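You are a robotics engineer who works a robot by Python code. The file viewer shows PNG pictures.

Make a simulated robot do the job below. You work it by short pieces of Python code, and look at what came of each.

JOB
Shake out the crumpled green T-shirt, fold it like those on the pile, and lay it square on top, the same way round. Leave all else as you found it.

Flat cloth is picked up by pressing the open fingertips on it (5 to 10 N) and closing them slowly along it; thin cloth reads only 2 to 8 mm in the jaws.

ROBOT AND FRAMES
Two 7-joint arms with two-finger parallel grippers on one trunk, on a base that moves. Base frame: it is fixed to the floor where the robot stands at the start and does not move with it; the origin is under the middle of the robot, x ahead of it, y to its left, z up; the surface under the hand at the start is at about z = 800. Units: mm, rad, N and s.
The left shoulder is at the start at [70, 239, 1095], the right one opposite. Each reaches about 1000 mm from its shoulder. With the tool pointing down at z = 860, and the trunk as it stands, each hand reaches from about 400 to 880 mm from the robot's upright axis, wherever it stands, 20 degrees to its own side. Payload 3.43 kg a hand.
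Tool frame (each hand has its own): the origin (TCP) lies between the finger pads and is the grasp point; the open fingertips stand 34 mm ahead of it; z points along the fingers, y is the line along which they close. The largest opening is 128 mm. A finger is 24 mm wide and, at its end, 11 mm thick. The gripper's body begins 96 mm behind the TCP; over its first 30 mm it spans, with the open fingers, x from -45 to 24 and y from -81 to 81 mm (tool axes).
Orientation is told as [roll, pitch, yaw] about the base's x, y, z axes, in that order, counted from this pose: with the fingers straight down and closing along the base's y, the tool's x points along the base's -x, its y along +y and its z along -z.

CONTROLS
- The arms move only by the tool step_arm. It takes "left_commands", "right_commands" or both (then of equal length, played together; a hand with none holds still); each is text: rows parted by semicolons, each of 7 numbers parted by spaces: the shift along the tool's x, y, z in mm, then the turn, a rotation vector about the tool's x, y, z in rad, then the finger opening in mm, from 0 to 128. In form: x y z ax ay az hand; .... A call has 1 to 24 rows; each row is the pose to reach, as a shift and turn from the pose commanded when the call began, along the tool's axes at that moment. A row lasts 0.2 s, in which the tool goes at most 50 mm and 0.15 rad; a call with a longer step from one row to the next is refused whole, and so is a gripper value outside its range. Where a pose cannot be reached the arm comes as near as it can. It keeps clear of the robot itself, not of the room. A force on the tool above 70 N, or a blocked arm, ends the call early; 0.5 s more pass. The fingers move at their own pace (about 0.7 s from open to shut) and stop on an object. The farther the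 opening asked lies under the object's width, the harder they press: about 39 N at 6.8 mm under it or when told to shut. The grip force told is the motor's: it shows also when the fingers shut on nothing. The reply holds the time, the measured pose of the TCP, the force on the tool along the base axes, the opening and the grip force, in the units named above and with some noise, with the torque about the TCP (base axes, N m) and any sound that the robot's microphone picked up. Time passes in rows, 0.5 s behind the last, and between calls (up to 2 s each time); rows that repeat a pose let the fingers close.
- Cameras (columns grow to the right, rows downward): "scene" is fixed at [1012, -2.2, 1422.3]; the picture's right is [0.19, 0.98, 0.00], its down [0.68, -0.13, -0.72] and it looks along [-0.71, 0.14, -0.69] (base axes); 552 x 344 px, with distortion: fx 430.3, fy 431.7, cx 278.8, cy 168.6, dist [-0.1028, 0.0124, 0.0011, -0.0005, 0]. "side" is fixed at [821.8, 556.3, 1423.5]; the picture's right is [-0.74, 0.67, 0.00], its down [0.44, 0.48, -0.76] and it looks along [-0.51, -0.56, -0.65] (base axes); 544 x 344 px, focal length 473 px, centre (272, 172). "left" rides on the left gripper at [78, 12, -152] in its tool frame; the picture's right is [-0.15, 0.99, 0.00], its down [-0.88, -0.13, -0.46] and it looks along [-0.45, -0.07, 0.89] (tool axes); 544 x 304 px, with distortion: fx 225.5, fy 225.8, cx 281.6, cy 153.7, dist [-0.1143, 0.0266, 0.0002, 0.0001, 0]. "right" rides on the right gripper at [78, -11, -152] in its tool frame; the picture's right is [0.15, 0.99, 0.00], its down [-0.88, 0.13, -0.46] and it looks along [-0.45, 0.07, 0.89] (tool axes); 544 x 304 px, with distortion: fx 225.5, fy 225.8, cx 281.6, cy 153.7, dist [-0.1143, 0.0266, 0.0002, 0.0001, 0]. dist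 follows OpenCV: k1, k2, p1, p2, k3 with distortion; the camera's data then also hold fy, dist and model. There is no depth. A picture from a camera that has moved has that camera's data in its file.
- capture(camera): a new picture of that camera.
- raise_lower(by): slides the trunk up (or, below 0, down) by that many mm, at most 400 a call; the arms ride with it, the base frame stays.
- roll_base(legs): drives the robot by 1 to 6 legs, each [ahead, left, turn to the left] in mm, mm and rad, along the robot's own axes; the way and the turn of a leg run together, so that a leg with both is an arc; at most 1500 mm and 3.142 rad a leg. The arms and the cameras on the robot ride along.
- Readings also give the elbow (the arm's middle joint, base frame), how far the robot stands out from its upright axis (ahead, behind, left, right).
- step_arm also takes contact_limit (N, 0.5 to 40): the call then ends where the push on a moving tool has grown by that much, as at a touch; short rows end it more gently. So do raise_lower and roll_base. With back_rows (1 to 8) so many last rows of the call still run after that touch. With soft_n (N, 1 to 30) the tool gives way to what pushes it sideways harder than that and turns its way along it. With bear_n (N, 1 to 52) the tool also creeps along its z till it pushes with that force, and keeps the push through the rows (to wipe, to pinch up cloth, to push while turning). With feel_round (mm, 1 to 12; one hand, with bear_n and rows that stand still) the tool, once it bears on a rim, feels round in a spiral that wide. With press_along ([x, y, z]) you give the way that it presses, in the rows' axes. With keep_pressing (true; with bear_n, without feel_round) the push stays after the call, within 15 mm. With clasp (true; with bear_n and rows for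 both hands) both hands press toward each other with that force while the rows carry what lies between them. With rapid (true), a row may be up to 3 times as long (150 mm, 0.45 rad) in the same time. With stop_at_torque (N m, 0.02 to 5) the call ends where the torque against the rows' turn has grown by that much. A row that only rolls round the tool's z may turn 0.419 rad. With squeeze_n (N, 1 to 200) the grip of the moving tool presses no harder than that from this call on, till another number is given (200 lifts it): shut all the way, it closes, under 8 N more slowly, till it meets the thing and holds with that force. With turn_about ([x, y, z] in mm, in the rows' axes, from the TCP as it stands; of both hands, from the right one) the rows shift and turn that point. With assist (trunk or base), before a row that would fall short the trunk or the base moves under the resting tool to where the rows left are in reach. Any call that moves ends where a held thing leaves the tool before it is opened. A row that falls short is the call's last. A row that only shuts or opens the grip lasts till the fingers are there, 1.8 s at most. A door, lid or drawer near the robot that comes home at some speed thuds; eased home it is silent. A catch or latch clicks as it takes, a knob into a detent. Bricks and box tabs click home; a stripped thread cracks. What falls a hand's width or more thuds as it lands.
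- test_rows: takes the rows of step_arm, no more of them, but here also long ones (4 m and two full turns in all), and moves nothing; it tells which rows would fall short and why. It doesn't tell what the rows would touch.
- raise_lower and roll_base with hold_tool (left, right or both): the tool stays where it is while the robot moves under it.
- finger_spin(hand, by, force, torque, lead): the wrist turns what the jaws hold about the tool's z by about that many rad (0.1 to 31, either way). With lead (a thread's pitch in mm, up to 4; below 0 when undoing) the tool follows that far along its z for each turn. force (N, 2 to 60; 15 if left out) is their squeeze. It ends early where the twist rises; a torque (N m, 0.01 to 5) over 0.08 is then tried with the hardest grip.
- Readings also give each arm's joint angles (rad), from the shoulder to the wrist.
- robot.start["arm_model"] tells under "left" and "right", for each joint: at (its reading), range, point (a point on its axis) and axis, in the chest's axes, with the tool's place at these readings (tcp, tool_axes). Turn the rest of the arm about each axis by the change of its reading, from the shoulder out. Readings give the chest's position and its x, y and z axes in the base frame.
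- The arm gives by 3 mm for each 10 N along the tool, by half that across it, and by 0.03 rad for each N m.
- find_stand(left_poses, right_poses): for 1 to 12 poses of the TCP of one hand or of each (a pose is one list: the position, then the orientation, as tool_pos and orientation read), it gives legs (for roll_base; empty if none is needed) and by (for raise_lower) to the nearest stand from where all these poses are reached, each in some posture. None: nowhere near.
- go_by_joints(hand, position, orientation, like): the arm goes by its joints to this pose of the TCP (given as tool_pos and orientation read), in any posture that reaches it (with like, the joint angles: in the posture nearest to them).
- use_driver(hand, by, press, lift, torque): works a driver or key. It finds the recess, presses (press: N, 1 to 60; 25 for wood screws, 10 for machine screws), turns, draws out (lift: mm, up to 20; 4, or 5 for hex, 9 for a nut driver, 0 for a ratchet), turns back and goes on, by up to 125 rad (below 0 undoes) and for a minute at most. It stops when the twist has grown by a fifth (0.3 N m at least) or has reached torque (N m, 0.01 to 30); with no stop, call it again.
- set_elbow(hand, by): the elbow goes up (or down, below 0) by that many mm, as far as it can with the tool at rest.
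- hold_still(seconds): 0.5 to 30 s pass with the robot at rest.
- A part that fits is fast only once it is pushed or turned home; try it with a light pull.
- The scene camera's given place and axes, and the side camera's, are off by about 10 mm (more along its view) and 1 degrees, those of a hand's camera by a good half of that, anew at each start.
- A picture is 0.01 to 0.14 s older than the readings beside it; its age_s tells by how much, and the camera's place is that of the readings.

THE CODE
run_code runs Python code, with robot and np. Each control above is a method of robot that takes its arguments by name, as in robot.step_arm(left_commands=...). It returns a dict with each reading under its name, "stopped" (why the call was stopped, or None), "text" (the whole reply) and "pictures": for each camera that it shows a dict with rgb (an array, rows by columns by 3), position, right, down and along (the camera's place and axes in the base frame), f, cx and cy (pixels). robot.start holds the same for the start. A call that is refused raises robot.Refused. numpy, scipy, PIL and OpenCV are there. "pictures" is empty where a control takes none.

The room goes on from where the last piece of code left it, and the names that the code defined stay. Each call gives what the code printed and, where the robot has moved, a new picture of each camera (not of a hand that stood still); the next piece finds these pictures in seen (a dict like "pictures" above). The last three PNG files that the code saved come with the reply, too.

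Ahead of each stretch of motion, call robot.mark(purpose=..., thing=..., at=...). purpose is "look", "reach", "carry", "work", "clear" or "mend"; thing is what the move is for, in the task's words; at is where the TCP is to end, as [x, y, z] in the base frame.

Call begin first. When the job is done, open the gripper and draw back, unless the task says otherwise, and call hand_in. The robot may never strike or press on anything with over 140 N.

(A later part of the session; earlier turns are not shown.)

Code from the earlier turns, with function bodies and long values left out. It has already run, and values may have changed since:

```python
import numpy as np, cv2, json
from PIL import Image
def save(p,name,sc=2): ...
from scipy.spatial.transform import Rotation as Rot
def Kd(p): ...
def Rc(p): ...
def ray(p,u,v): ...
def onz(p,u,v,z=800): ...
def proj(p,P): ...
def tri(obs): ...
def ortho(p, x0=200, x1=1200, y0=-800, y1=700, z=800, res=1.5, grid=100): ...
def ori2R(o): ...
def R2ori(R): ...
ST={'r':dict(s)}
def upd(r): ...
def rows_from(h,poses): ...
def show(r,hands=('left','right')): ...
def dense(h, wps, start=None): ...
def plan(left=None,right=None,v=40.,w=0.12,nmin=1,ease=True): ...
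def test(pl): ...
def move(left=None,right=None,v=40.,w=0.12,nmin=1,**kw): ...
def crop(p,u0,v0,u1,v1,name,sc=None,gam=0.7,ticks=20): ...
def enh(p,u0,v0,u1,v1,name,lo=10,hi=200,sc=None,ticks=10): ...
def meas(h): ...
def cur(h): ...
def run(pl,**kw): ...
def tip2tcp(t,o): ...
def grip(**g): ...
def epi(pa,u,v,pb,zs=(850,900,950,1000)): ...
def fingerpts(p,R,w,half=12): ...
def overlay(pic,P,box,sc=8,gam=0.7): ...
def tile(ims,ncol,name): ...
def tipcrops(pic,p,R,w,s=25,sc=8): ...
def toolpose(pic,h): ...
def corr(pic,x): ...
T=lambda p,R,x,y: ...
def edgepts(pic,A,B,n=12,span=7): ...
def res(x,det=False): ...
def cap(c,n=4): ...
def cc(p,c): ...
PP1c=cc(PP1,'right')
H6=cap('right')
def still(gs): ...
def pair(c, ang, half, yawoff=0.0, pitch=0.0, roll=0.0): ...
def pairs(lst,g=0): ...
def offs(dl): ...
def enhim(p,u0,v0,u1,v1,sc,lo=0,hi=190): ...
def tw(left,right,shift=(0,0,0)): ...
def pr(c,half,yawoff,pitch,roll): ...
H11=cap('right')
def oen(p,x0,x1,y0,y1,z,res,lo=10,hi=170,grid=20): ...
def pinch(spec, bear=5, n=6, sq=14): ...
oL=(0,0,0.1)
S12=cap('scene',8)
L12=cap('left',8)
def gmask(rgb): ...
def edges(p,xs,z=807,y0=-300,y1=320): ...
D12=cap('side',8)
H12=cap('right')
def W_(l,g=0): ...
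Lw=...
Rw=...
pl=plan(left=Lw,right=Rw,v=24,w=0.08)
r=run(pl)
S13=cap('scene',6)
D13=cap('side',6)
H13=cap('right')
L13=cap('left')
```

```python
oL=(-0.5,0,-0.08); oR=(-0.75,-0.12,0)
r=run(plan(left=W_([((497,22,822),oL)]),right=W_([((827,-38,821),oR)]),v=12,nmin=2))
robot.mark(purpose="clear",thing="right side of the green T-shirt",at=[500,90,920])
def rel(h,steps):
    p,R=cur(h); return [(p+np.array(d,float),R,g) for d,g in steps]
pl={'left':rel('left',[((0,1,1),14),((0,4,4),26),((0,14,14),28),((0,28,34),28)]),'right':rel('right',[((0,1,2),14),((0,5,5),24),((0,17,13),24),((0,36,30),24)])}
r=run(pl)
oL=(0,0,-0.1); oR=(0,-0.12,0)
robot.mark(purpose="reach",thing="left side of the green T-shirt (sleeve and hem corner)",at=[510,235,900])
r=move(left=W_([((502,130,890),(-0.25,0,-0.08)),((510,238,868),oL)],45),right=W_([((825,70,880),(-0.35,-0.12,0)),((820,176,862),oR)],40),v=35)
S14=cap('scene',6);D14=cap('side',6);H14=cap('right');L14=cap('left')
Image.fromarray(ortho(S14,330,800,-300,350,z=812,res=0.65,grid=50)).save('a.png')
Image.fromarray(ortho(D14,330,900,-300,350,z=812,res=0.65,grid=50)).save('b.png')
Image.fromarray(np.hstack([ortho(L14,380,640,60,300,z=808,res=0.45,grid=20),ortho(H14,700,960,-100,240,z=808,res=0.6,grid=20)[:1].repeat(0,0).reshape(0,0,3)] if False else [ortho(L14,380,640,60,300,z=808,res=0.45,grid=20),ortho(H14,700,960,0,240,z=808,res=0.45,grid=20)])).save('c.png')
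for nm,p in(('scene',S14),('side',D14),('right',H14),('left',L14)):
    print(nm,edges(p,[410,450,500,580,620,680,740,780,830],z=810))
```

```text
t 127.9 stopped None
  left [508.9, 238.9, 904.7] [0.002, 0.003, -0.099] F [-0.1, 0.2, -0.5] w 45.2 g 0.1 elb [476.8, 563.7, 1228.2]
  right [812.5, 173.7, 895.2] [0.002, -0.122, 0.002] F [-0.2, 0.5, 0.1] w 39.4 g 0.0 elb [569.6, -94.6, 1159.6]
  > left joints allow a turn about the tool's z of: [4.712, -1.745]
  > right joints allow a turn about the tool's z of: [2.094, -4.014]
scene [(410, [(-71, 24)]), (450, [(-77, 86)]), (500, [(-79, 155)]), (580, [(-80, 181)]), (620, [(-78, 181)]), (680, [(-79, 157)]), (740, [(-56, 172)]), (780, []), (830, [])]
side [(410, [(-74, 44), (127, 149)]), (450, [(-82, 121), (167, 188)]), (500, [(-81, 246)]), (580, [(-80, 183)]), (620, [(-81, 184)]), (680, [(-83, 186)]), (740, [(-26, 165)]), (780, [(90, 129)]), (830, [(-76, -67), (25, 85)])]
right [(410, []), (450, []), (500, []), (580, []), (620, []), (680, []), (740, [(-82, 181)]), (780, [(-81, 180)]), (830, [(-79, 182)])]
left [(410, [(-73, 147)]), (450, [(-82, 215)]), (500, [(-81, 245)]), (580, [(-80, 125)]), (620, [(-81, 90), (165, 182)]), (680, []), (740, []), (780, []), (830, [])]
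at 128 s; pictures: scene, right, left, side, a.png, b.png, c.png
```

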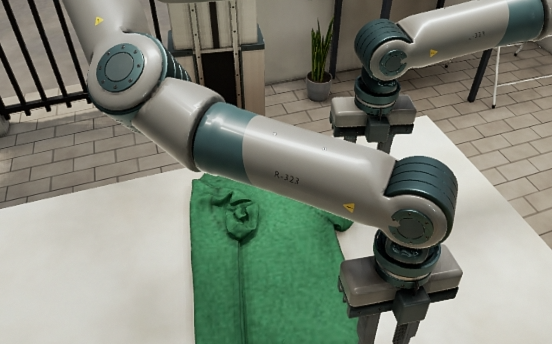

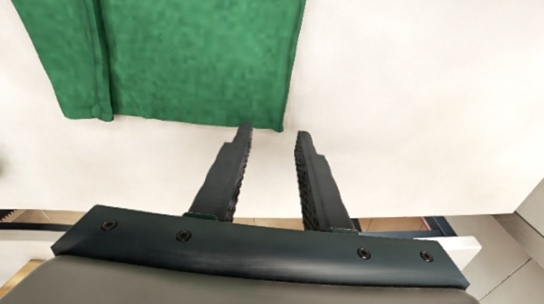

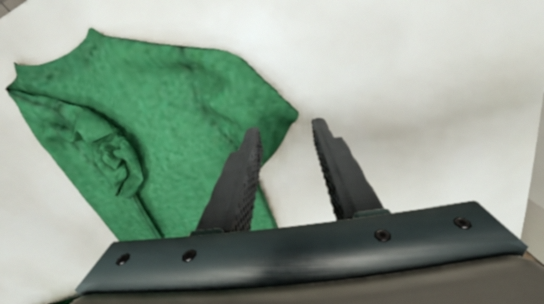

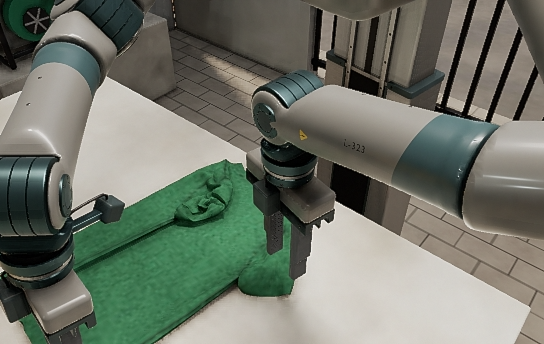

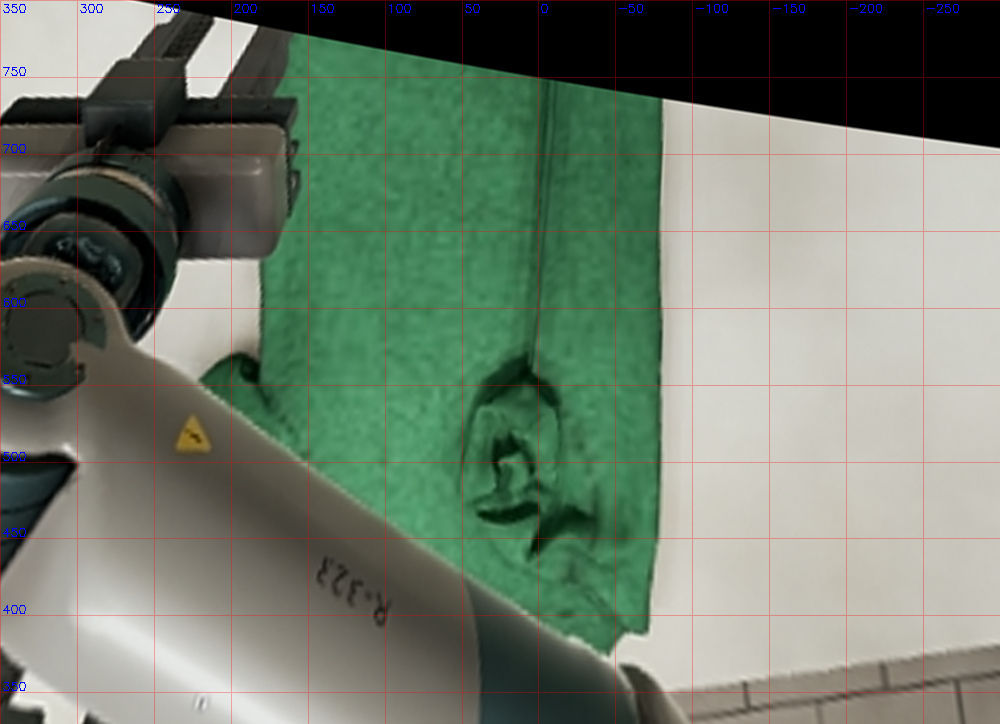

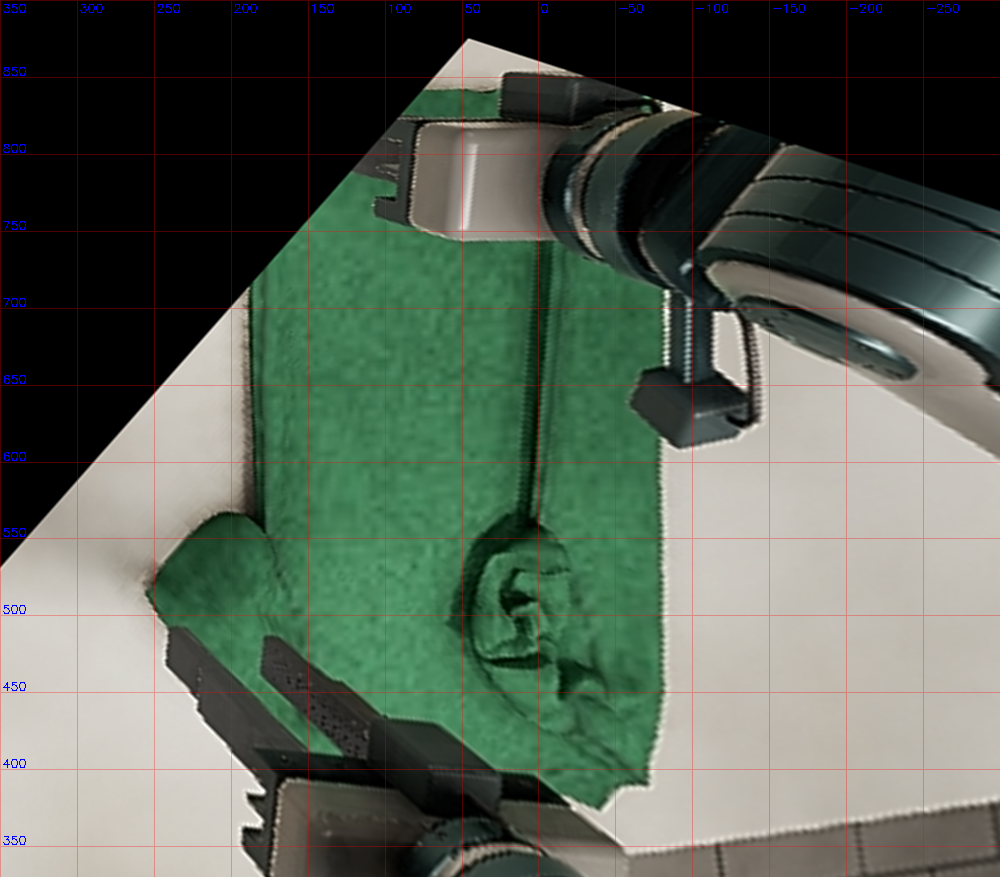

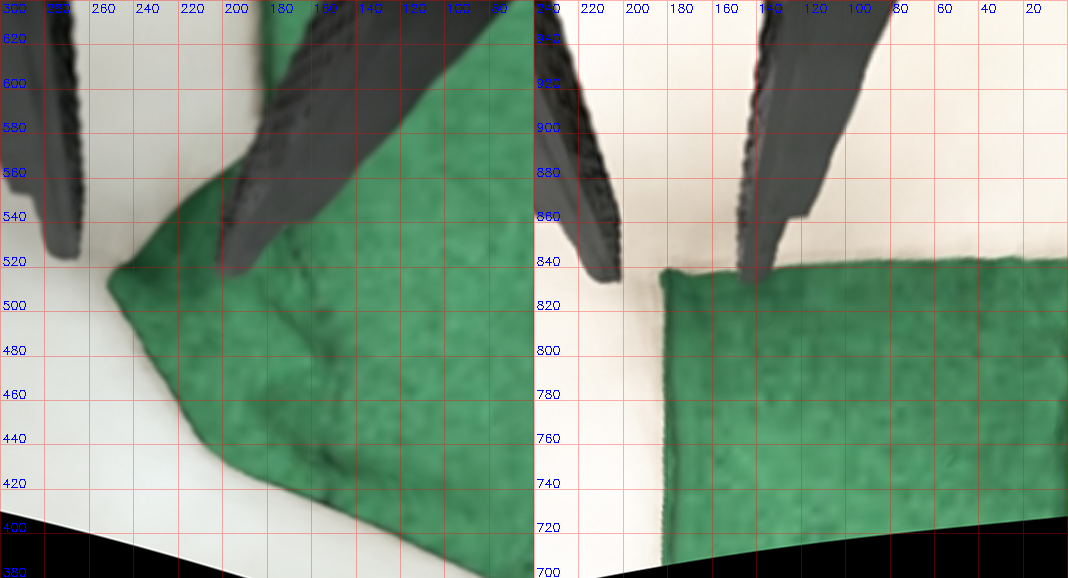

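```python
S14=cap('scene',12);D14=cap('side',12);L14=cap('left',12)
tile([enhim(S14,205,180,275,250,7,10,150),enhim(D14,165,160,245,235,7,10,150),enhim(L14,65,100,160,205,5,10,140)],2,'a.png')
Image.fromarray(np.hstack([oen(p,400,590,-60,70,830,0.36,0,150) for p in (S14,D14,L14)])).save('b.png')
```

```text
at 128 s; pictures: a.png, b.png
```

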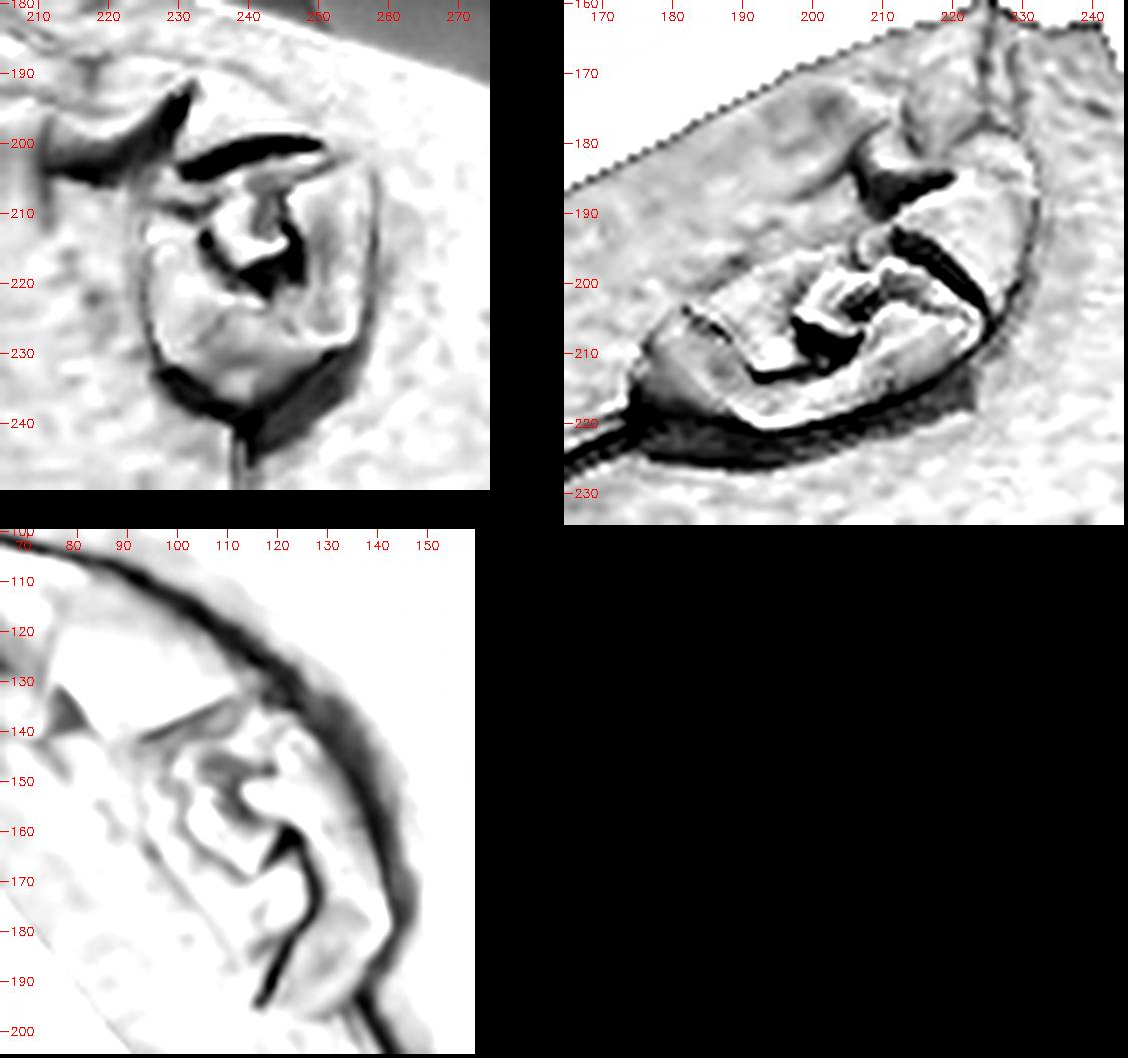

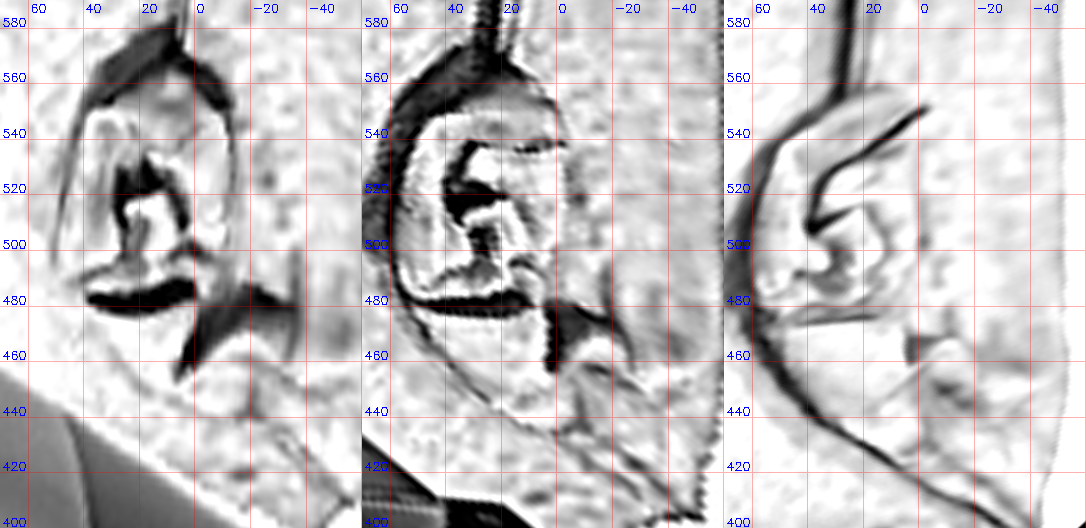

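```python
oL=(0,0,-0.1); oR=(0,-0.12,0)
tL=np.array([511,244,805.]); tR=np.array([818,177,805.])
robot.mark(purpose="reach",thing="left side of the green T-shirt (sleeve and hem corner)",at=[float(x) for x in tip2tcp(tL,oL)])
r=run(plan(left=W_([(tL+[0,0,30],oL),(tL,oL)],42),right=W_([(tR+[0,0,25],oR),(tR,oR)],40),v=22)); show(r)
r=pinch({'left':(42,-0.8),'right':(40,-1)})
H15=cap('right');L15=cap('left'); tile([enhim(L15,200,40,380,220,3),enhim(H15,200,20,380,200,3)],2,'b.png')
Lw=W_([((508,195,858),(0.05,0,-0.08)),((503,112,897),(0.18,0,-0.03)),((501,50,868),(0.32,0,0.03)),((500,10,833),(0.42,0,0.08))])
Rw=W_([((816,143,828),(0.1,-0.12,0)),((817,112,846),(0.35,-0.12,0)),((817,84,836),(0.58,-0.12,0)),((817,68,822),(0.72,-0.12,0))])
pl=plan(left=Lw,right=Rw,v=24,w=0.08); r=test(pl)
```

```text
t 129.2 stopped None
  left [512.2, 244.2, 840.9] [-0.001, 0.008, -0.099] F [0.3, -0.2, -0.1] w 42.2 g 0.0 elb [467.7, 560.0, 1194.8]
  right [812.5, 174.4, 839.6] [0.002, -0.122, 0.002] F [0.0, 0.2, -0.1] w 39.4 g 0.2 elb [552.8, -73.4, 1140.4]
  > left joints allow a turn about the tool's z of: [4.712, -1.745]
  > right joints allow a turn about the tool's z of: [2.094, -4.014]
t 130.3 stopped None
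  left [512.0, 243.0, 837.7] [-0.002, 0.004, -0.099] F [0.2, 0.4, 3.5] w 41.9 g 0.1 elb [466.6, 556.6, 1190.8]
  right [811.1, 174.5, 837.2] [0.002, -0.122, 0.002] F [-0.3, 1.0, 5.6] w 39.4 g 0.0 elb [551.6, -67.8, 1143.9]
  > left joints allow a turn about the tool's z of: [4.712, -1.745]
  > right joints allow a turn about the tool's z of: [2.094, -3.84]
t 133.7 stopped None
  left [510.2, 228.4, 837.7] [-0.003, -0.001, -0.101] F [-0.3, -1.1, 4.5] w 3.2 g 15.6 elb [474.0, 547.4, 1183.4]
  right [811.7, 155.4, 837.0] [-0.003, -0.118, 0.003] F [0.0, -0.2, 4.1] w 3.4 g 14.9 elb [555.9, -91.9, 1133.8]
  > left joints allow a turn about the tool's z of: [4.712, -1.745]
  > right joints allow a turn about the tool's z of: [2.094, -4.014]
14 rows: every row is in reach
at 134 s; pictures: scene, right, left, side, b.png
```

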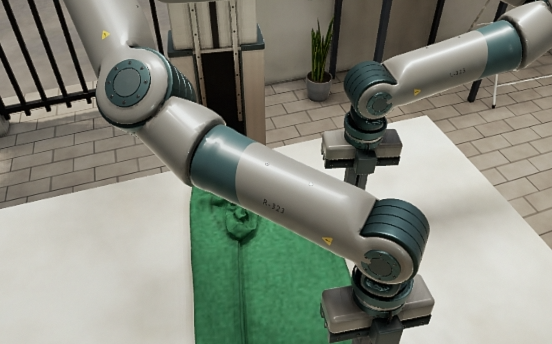

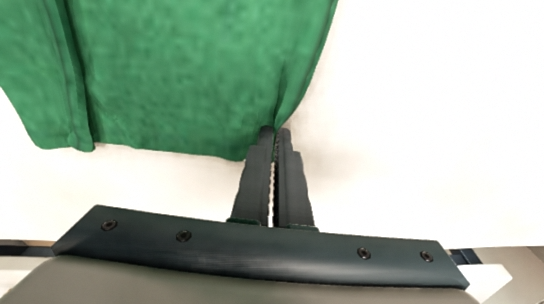

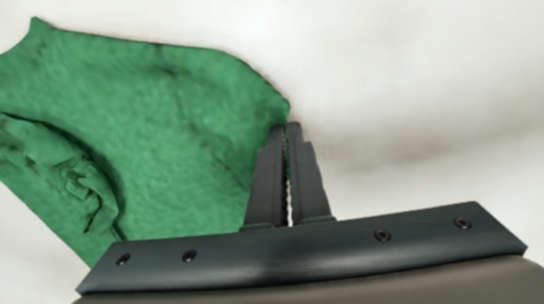

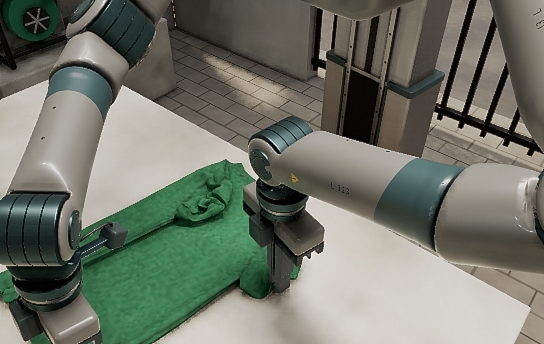

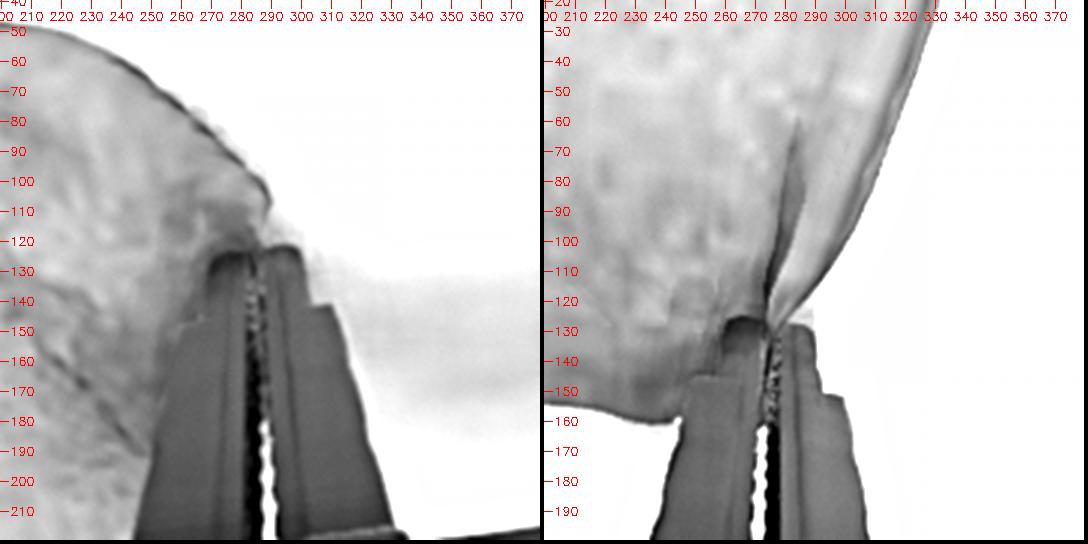

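```python
robot.mark(purpose="work",thing="left side of the green T-shirt (fold over)",at=[float(x) for x in Lw[-1][0]])
r=run(pl); show(r)
S16=cap('scene',6);D16=cap('side',6);H16=cap('right');L16=cap('left')
Image.fromarray(ortho(S16,330,800,-200,250,z=812,res=0.55,grid=50)).save('a.png')
Image.fromarray(ortho(D16,330,900,-200,250,z=812,res=0.65,grid=50)).save('b.png')
for nm,p in(('scene',S16),('side',D16),('right',H16),('left',L16)):
    print(nm,edges(p,[400,420,450,500,580,620,680,740,780,830],z=810))
```

```text
t 137.8 stopped None
  left [501.1, -3.1, 860.7] [0.425, 0.002, 0.081] F [-0.1, 0.2, 0.6] w 3.0 g 15.7 elb [594.9, 211.4, 1175.3]
  right [812.0, 47.1, 844.6] [0.72, -0.124, 0.002] F [0.6, -0.2, -0.1] w 3.4 g 14.9 elb [512.3, -302.8, 1040.3]
  > left joints allow a turn about the tool's z of: [5.061, -1.047]
  > right joints allow a turn about the tool's z of: [2.618, -3.491]
scene [(400, [(-2, 116)]), (420, [(-73, -48), (7, 117)]), (450, [(-77, -33), (15, 119)]), (500, [(-79, 117)]), (580, [(-80, 116)]), (620, [(-75, 114)]), (680, [(-54, -17), (20, 112)]), (740, [(38, 111)]), (780, []), (830, [])]
side [(400, [(-174, -166), (-72, 122)]), (420, [(-78, 122)]), (450, [(-60, 121)]), (500, [(-80, 119)]), (580, [(-80, 117)]), (620, [(-80, 116)]), (680, [(-83, 114)]), (740, [(-83, 111)]), (780, [(-82, 111)]), (830, [(-80, 85)])]
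right [(400, []), (420, []), (450, []), (500, []), (580, []), (620, []), (680, []), (740, [(-77, 113)]), (780, [(-78, 115)]), (830, [(-76, 50), (103, 113)])]
left [(400, [(-71, 112)]), (420, [(-72, 115)]), (450, [(-76, 119)]), (500, [(-78, 1), (35, 118)]), (580, [(-79, -33), (11, 20), (60, 117)]), (620, [(11, 20), (71, 116)]), (680, []), (740, []), (780, []), (830, [])]
at 138 s; pictures: scene, right, left, side, a.png, b.png
```

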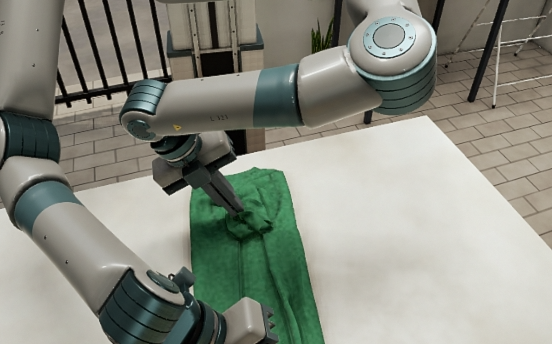

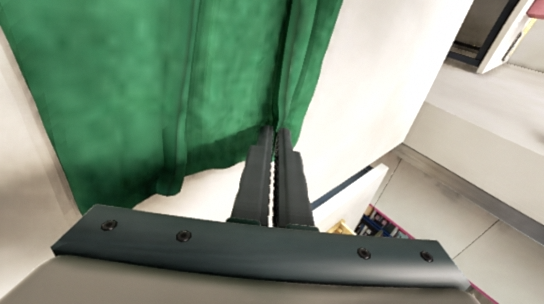

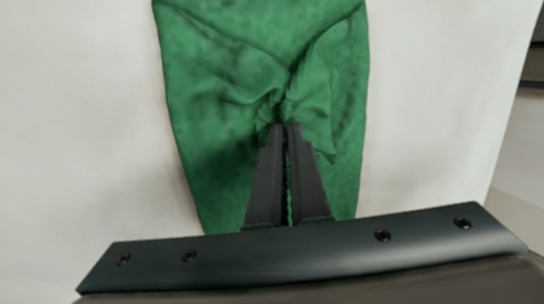

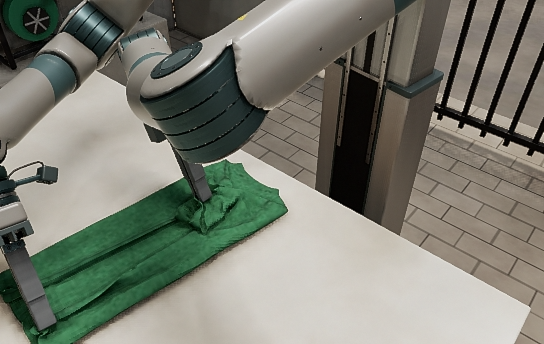

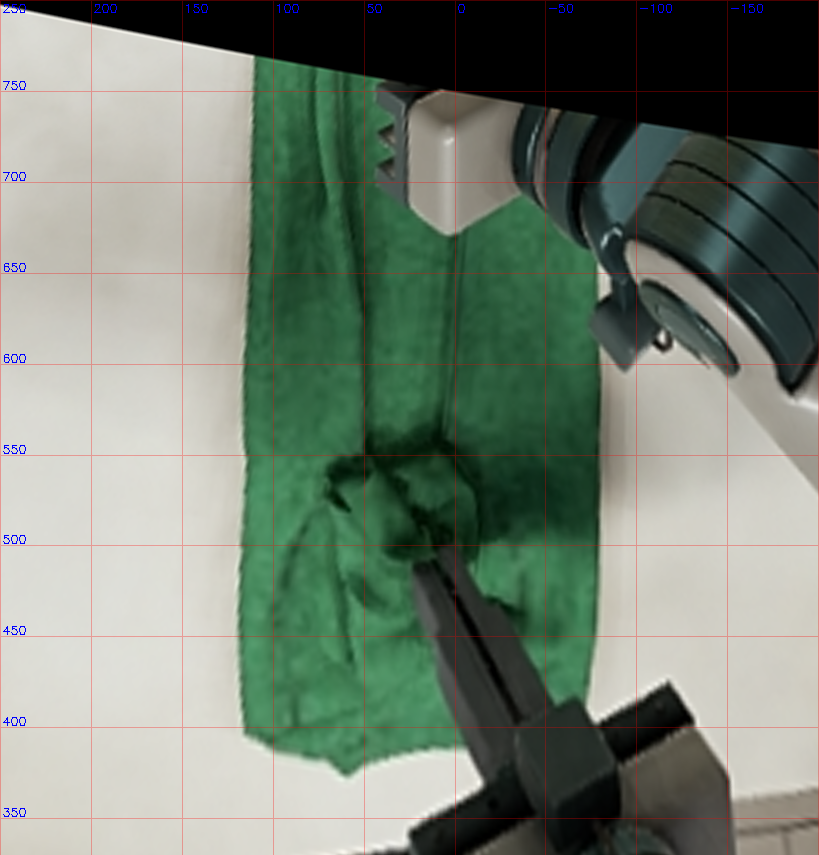

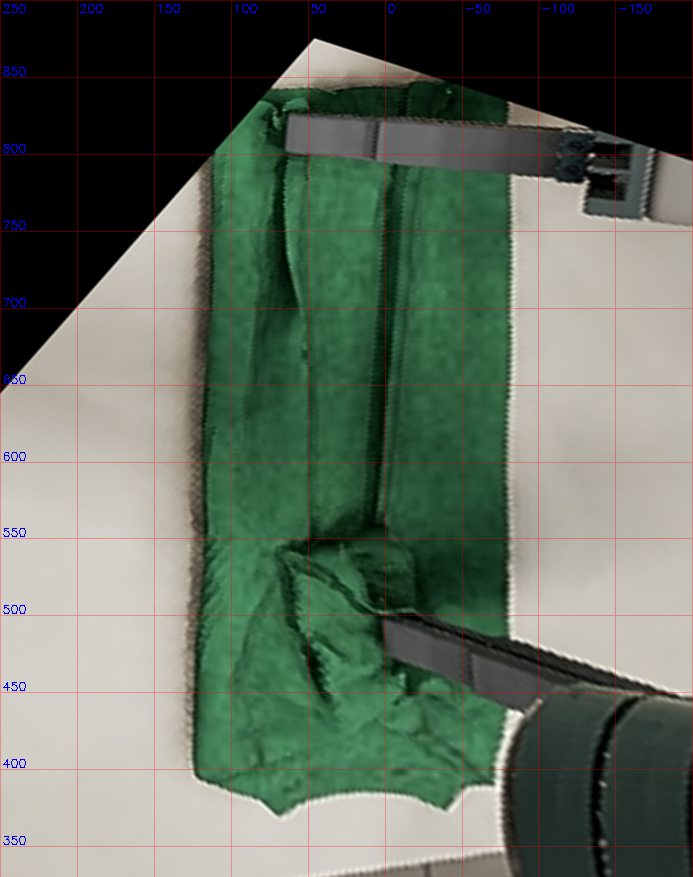

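```python
oL=(0.5,0,0.08); oR=(0.76,-0.12,0)
r=run(plan(left=W_([((498,-10,829),oL)]),right=W_([((817,66,821),oR)]),v=10,nmin=2))
robot.mark(purpose="clear",thing="left side of the green T-shirt",at=[498,-60,900])
pl={'left':rel('left',[((0,-1,1),14),((0,-4,4),26),((0,-14,14),28),((0,-26,34),28)]),'right':rel('right',[((0,-1,2),14),((0,-5,5),24),((0,-17,13),24),((0,-36,30),24)])}
r=run(pl); show(r)
S17=cap('scene',6);D17=cap('side',6);H17=cap('right');L17=cap('left')
Image.fromarray(ortho(S17,330,800,-200,250,z=812,res=0.55,grid=50)).save('a.png')
Image.fromarray(ortho(D17,330,900,-200,250,z=812,res=0.65,grid=50)).save('b.png')
for nm,p in(('scene',S17),('side',D17),('right',H17),('left',L17)):
    print(nm,edges(p,[400,420,450,500,580,620,680,740,780,830],z=810))
```

```text
t 140.7 stopped None
  left [501.3, -52.6, 888.3] [0.511, 0.002, 0.084] F [0.0, 0.2, 0.0] w 28.4 g 0.1 elb [595.9, 145.5, 1195.2]
  right [813.4, 8.4, 875.1] [0.762, -0.128, -0.004] F [0.4, 0.0, 0.4] w 24.2 g 0.1 elb [504.5, -340.2, 1044.5]
  > left joints allow a turn about the tool's z of: [4.887, -1.047]
  > right joints allow a turn about the tool's z of: [2.618, -3.491]
scene [(400, [(-73, -59), (-32, 106)]), (420, [(-75, -46), (-20, 107)]), (450, [(-54, -27), (-14, 108)]), (500, [(-80, 107)]), (580, [(-80, 109)]), (620, [(-79, 110)]), (680, [(-13, 110)]), (740, [(-1, 108)]), (780, []), (830, [])]
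side [(400, [(-73, 112)]), (420, [(-79, 111)]), (450, [(-79, 111)]), (500, [(-81, 109)]), (580, [(-82, 112)]), (620, [(-83, 112)]), (680, [(-83, 110)]), (740, [(-83, 108)]), (780, [(-82, 108)]), (830, [(-80, -17), (-10, 85)])]
right [(400, []), (420, []), (450, []), (500, []), (580, []), (620, []), (680, []), (740, [(-79, 112)]), (780, [(-78, 112)]), (830, [(-77, 34), (53, 114)])]
left [(400, [(-74, 103)]), (420, [(-74, 106)]), (450, [(-77, 109)]), (500, [(-81, 110)]), (580, [(-41, 22), (72, 105)]), (620, [(-50, 29), (90, 107)]), (680, [(65, 75)]), (740, []), (780, []), (830, [])]
at 141 s; pictures: scene, right, left, side, a.png, b.png
```

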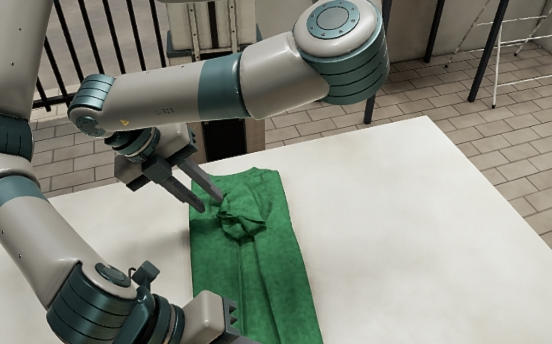

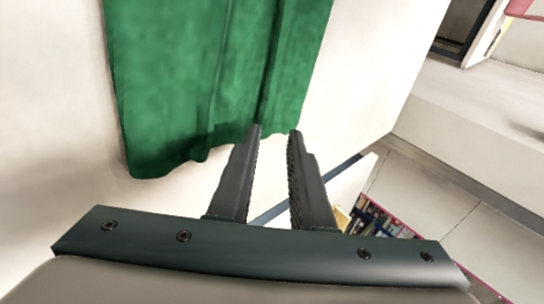

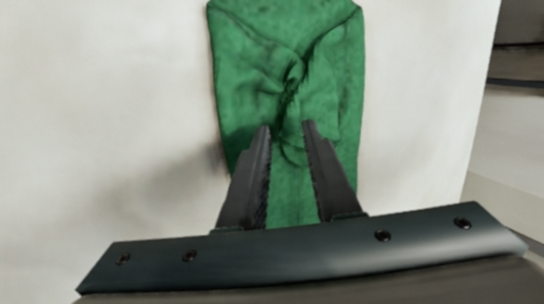

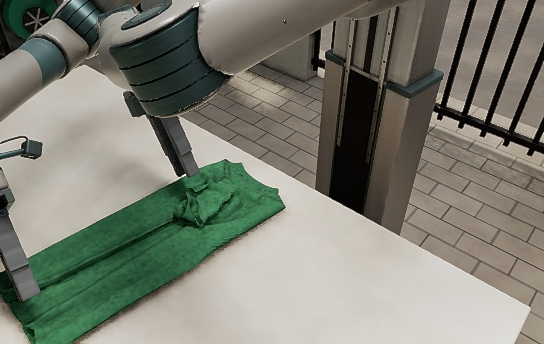

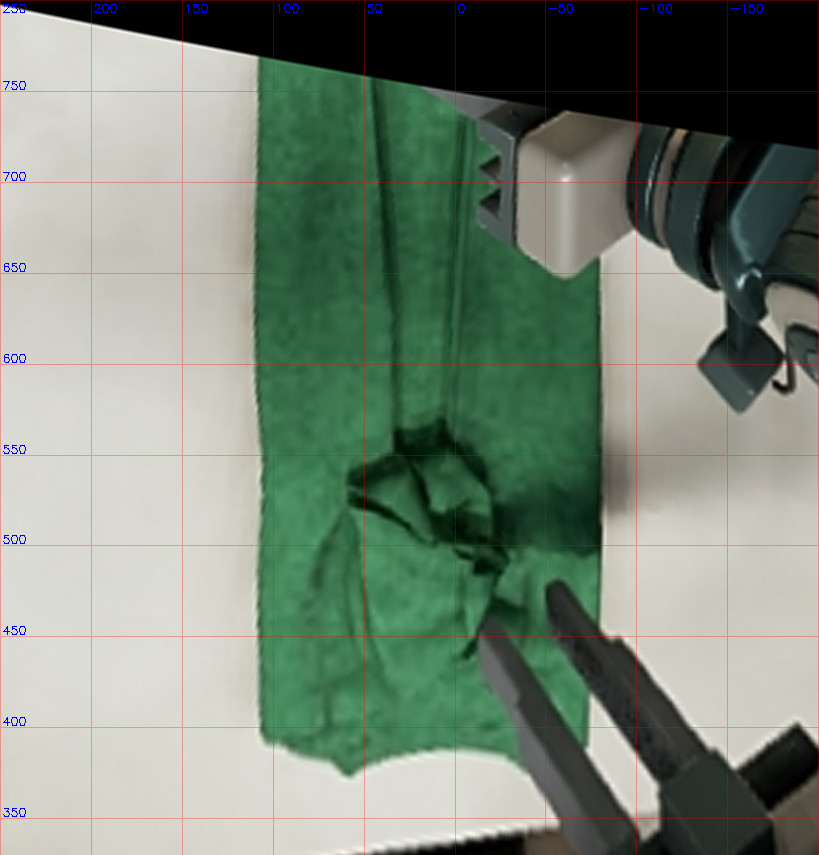

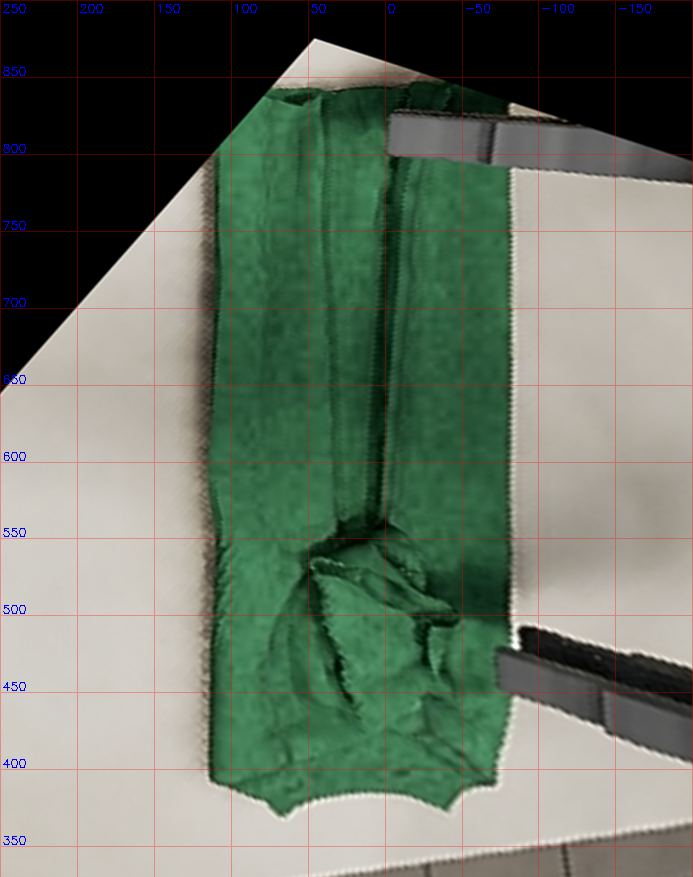

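```python
def gim(p,box,sc,gam=0.5): return overlay(p,np.zeros((1,3)),box,sc,gam)
Image.fromarray(gim(H11,(0,40,220,230),5)).save('a.png')
Image.fromarray(gim(H13,(85,30,205,190),6)).save('b.png')
Image.fromarray(gim(H6,(365,0,544,155),6)).save('c.png')
```

```text
at 141 s; pictures: a.png, b.png, c.png
```

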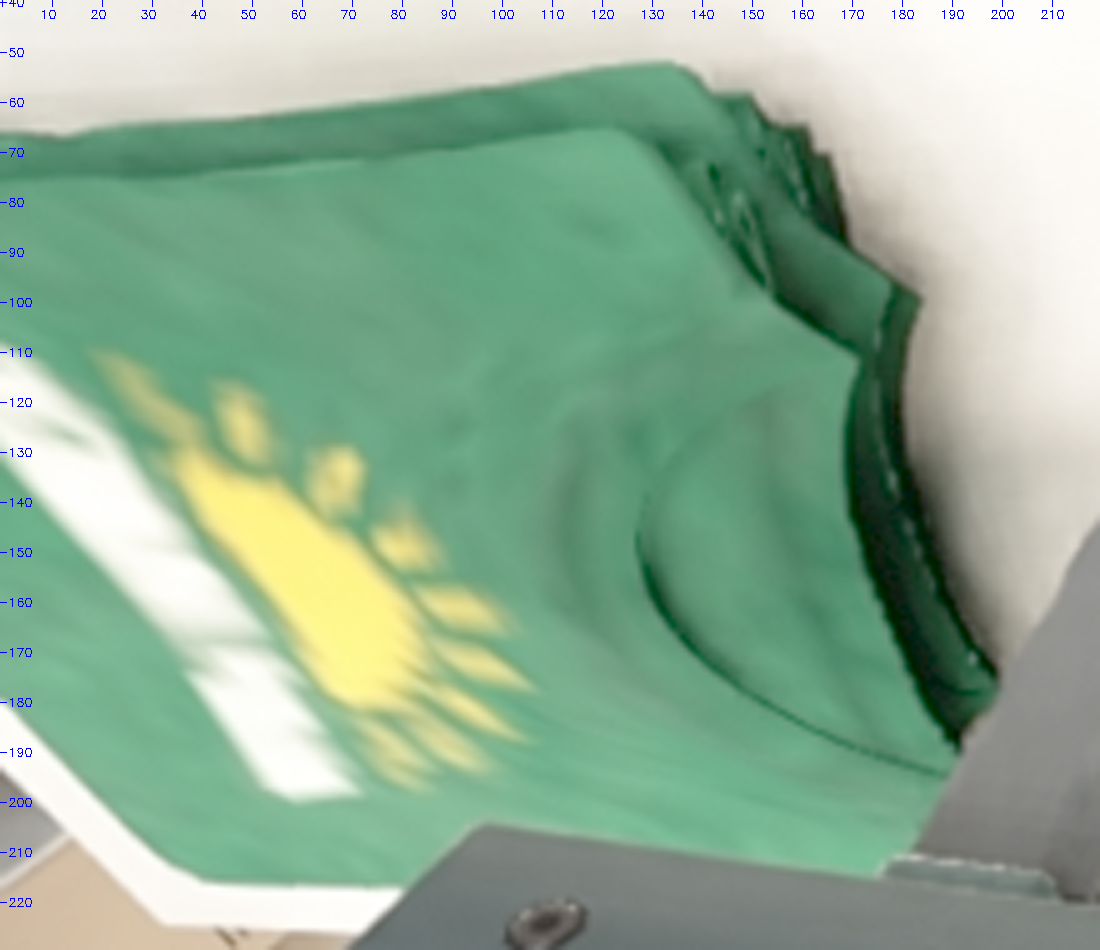

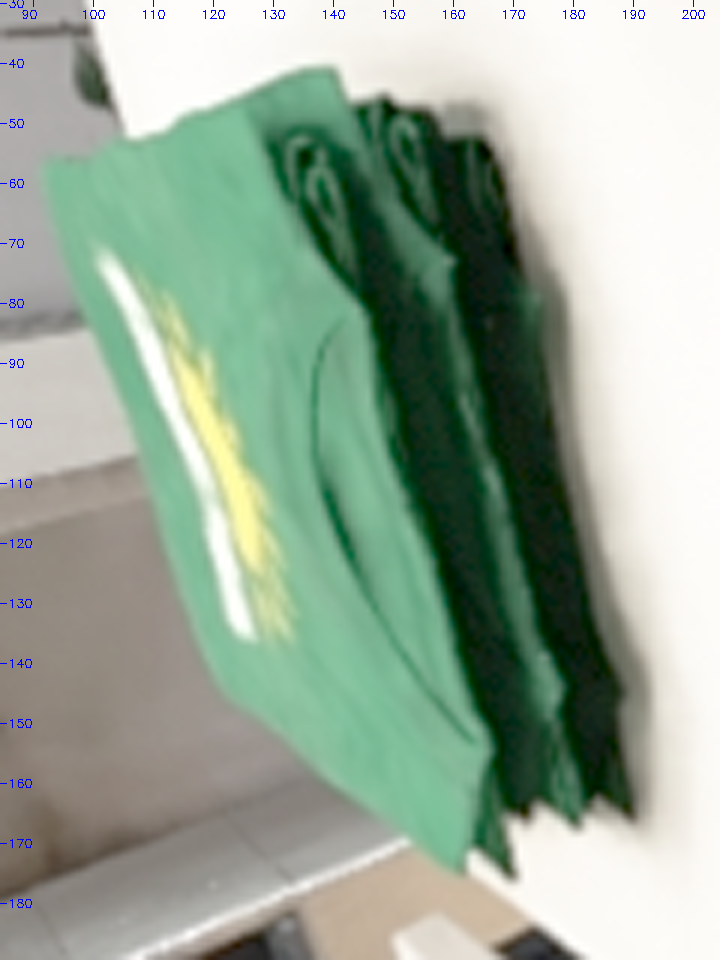

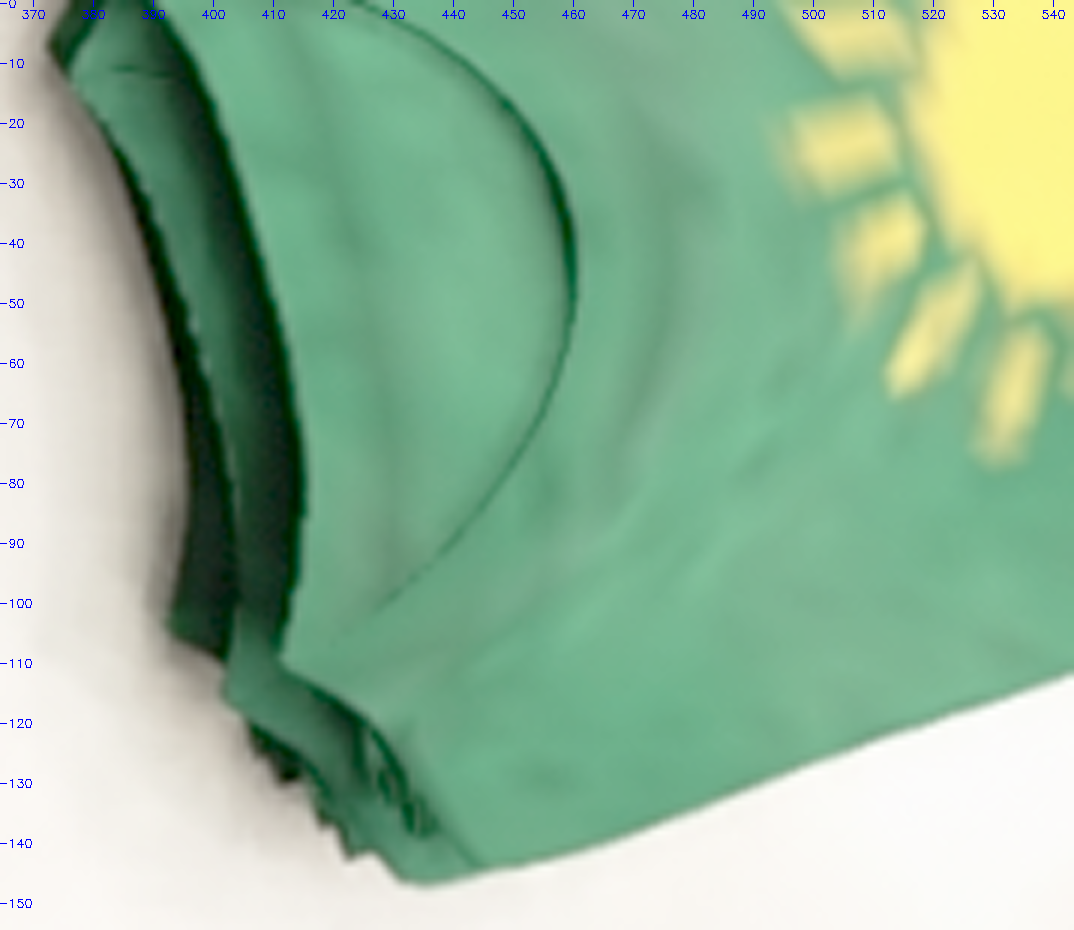

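```python
PF={'neck near':[(PP1c,346.5,125.5),(H11,171.5,111.5),(H13,145.5,81),(H6,410.5,110)],'neck far':[(PP1c,337,173),(H13,166.5,154)],
'sh near':[(PP1c,334,101),(H11,124,65),(H13,126,48),(H6,444,143)],'sh far':[(PP1c,322,192),(H13,161.5,175)],
'text near':[(PP1c,234,122),(H13,101,72)],'text far':[(PP1c,241,178),(H13,123,135),(H11,54,198)],
'fold far':[(PP1c,219,188),(H11,35,213),(H13,121,143)],'fold near':[(PP1c,203,106),(H13,92,57)],
'2nd neck near':[(PP1c,344.5,115.5),(H11,178.5,97),(H13,160,73),(H6,401.5,115)],'3rd neck near':[(H11,183.5,99),(H13,174.5,79),(H6,392.5,104)],'2nd sh near':[(PP1c,335,94),(H11,135,52),(H13,140,41),(H6,432,146)]}
PT={}
for k,v in PF.items():
    PT[k],e=tri(v); print(k,PT[k].round(1),e)
print(np.linalg.norm(PT['neck near']-PT['neck far']))
Image.fromarray(ortho(PP1c,740,1040,-520,-200,z=851,res=0.4,grid=20)).save('c.png')
```

```text
neck near [ 814.2 -237.3  847.8] [1.9, 0.2, 1.0, 2.2]
neck far [ 919.3 -223.4  847. ] [0.5, 0.5]
sh near [ 776.  -272.   851.1] [0.9, 1.5, 2.2, 2.9]
sh far [ 965.1 -242.5  855.9] [0.2, 0.2]
text near [ 832.9 -423.2  859.4] [0.1, 0.1]
text far [ 953.5 -405.9  857.1] [0.6, 2.0, 1.4]
fold far [ 989.7 -448.7  857.2] [1.9, 0.7, 2.5]
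fold near [ 813.5 -473.2  857.1] [0.2, 0.2]
2nd neck near [ 807.4 -238.9  826.8] [1.1, 0.9, 0.8, 1.1]
3rd neck near [ 818.  -239.9  808. ] [1.1, 1.2, 1.0]
2nd sh near [ 769.3 -270.   834.1] [0.9, 2.6, 0.6, 2.0]
106.05385536282691
at 141 s; pictures: c.png
```

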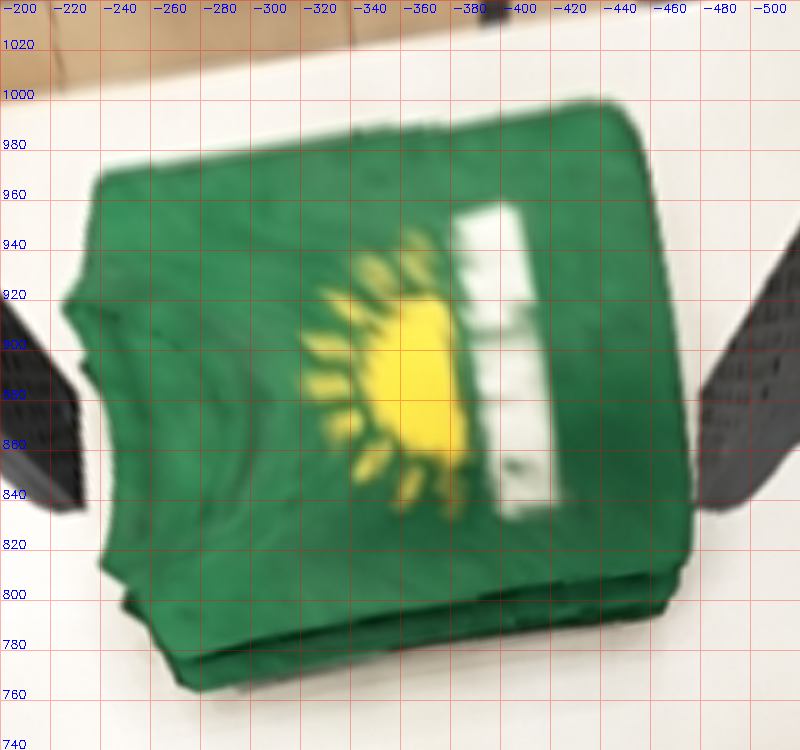

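```python
def tw2(A,base=None,dz=0,g=0):
    bx,by,bh=ST['r']['robot x, y, heading']
    if base is None: base=(bx,by,bh)
    Rz=Rot.from_euler('z',bh-base[2]).as_matrix()
    f=lambda p:Rz@(np.array(p)-[base[0],base[1],dz])+[bx,by,0]
    a={}
    for i,h in enumerate(('left','right')):
        a[h+'_commands']=rows_from(h,[(f(x[i][0]),Rz@ori2R(x[i][1]),g) for x in A])
    r=robot.test_rows(**a); print(np.round(base,2),dz,r['text'][:420])
pre=[((tip2tcp((560,120,900),(0.2,0,-0.6)),(0.2,0,-0.6)),(tip2tcp((820,-70,880),(0.3,-0.1,0.7)),(0.3,-0.1,0.7)))]
FOLD=[pair(*a) for a in [((834,14,870),0,73,0,-0.12,0),((814,14,803),0,73,0,-0.12,0),((740,14,900),0,73,0,-0.12,0),((615,14,975),0,73,0,-0.12,0),((500,14,900),0,73,0,-0.12,0.1),((418,14,830),0,73,0,-0.12,0.2),((392,14,805),0,73,0,-0.12,0),((430,14,950),0,73,0,-0.12,0),((520,14,1130),0,73,0,-0.12,0)]]
tw2(pre+FOLD)
tw2(pre+FOLD,(60,13,0))
N_=np.array([866.8,-230.4,0]); TH=0.16; a_=np.array([np.sin(TH),-np.cos(TH),0]); b_=np.array([np.cos(TH),np.sin(TH),0]); ANG=np.pi/2+TH
def onp(sa,z): return N_+sa*a_+[0,0,z]
PL=[pair(*a) for a in [((700,-200,1130),0.5,73,0,-0.12,0),((800,-350,1130),1.1,73,0,-0.12,0),(onp(235,1120),ANG,73,0,-0.12,0),(onp(225,1060),ANG,73,0,-0.12,-0.15),(onp(130,965),ANG,73,0,-0.12,-0.45),(onp(43,878),ANG,73,0,-0.12,-0.75),(onp(-10,930),ANG,73,0,-0.12,-0.75)]]
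print(PL[-1],ori2R(PL[-1][0][1])[:,2],ori2R(PL[-1][1][1])[:,2])
```

```text
[ 1.257e+02  1.320e+01 -1.000e-02] 0 left hand would fall short: row 9, 10 (row 9: joint 4 at its end (1 is at the shoulder); short by 75.0 mm and 0.0 rad; another posture of the arm reaches the last pose; with assist the robot looks for a place from which the rows are in reach)
right hand would fall short: row 9, 10 (row 9: joint 4 at its end (1 is at the shoulder); short by 75.0 mm and 0.0 rad; the last pose is in reach with the trunk moved by -50.0 m
[60 13  0] 0 every row is in reach
((array([ 786.50682022, -209.75272578,  954.69851894]), (-0.75, -0.12, 0.15999999999999992)), (array([ 936.52218804, -185.54332662,  954.69851894]), (0.75, -0.12, 3.3015926535897933))) [ 0.19507077 -0.65897737 -0.72642703] [ 0.02212416 -0.6868874  -0.72642703]
at 141 s; pictures: scene, side
```

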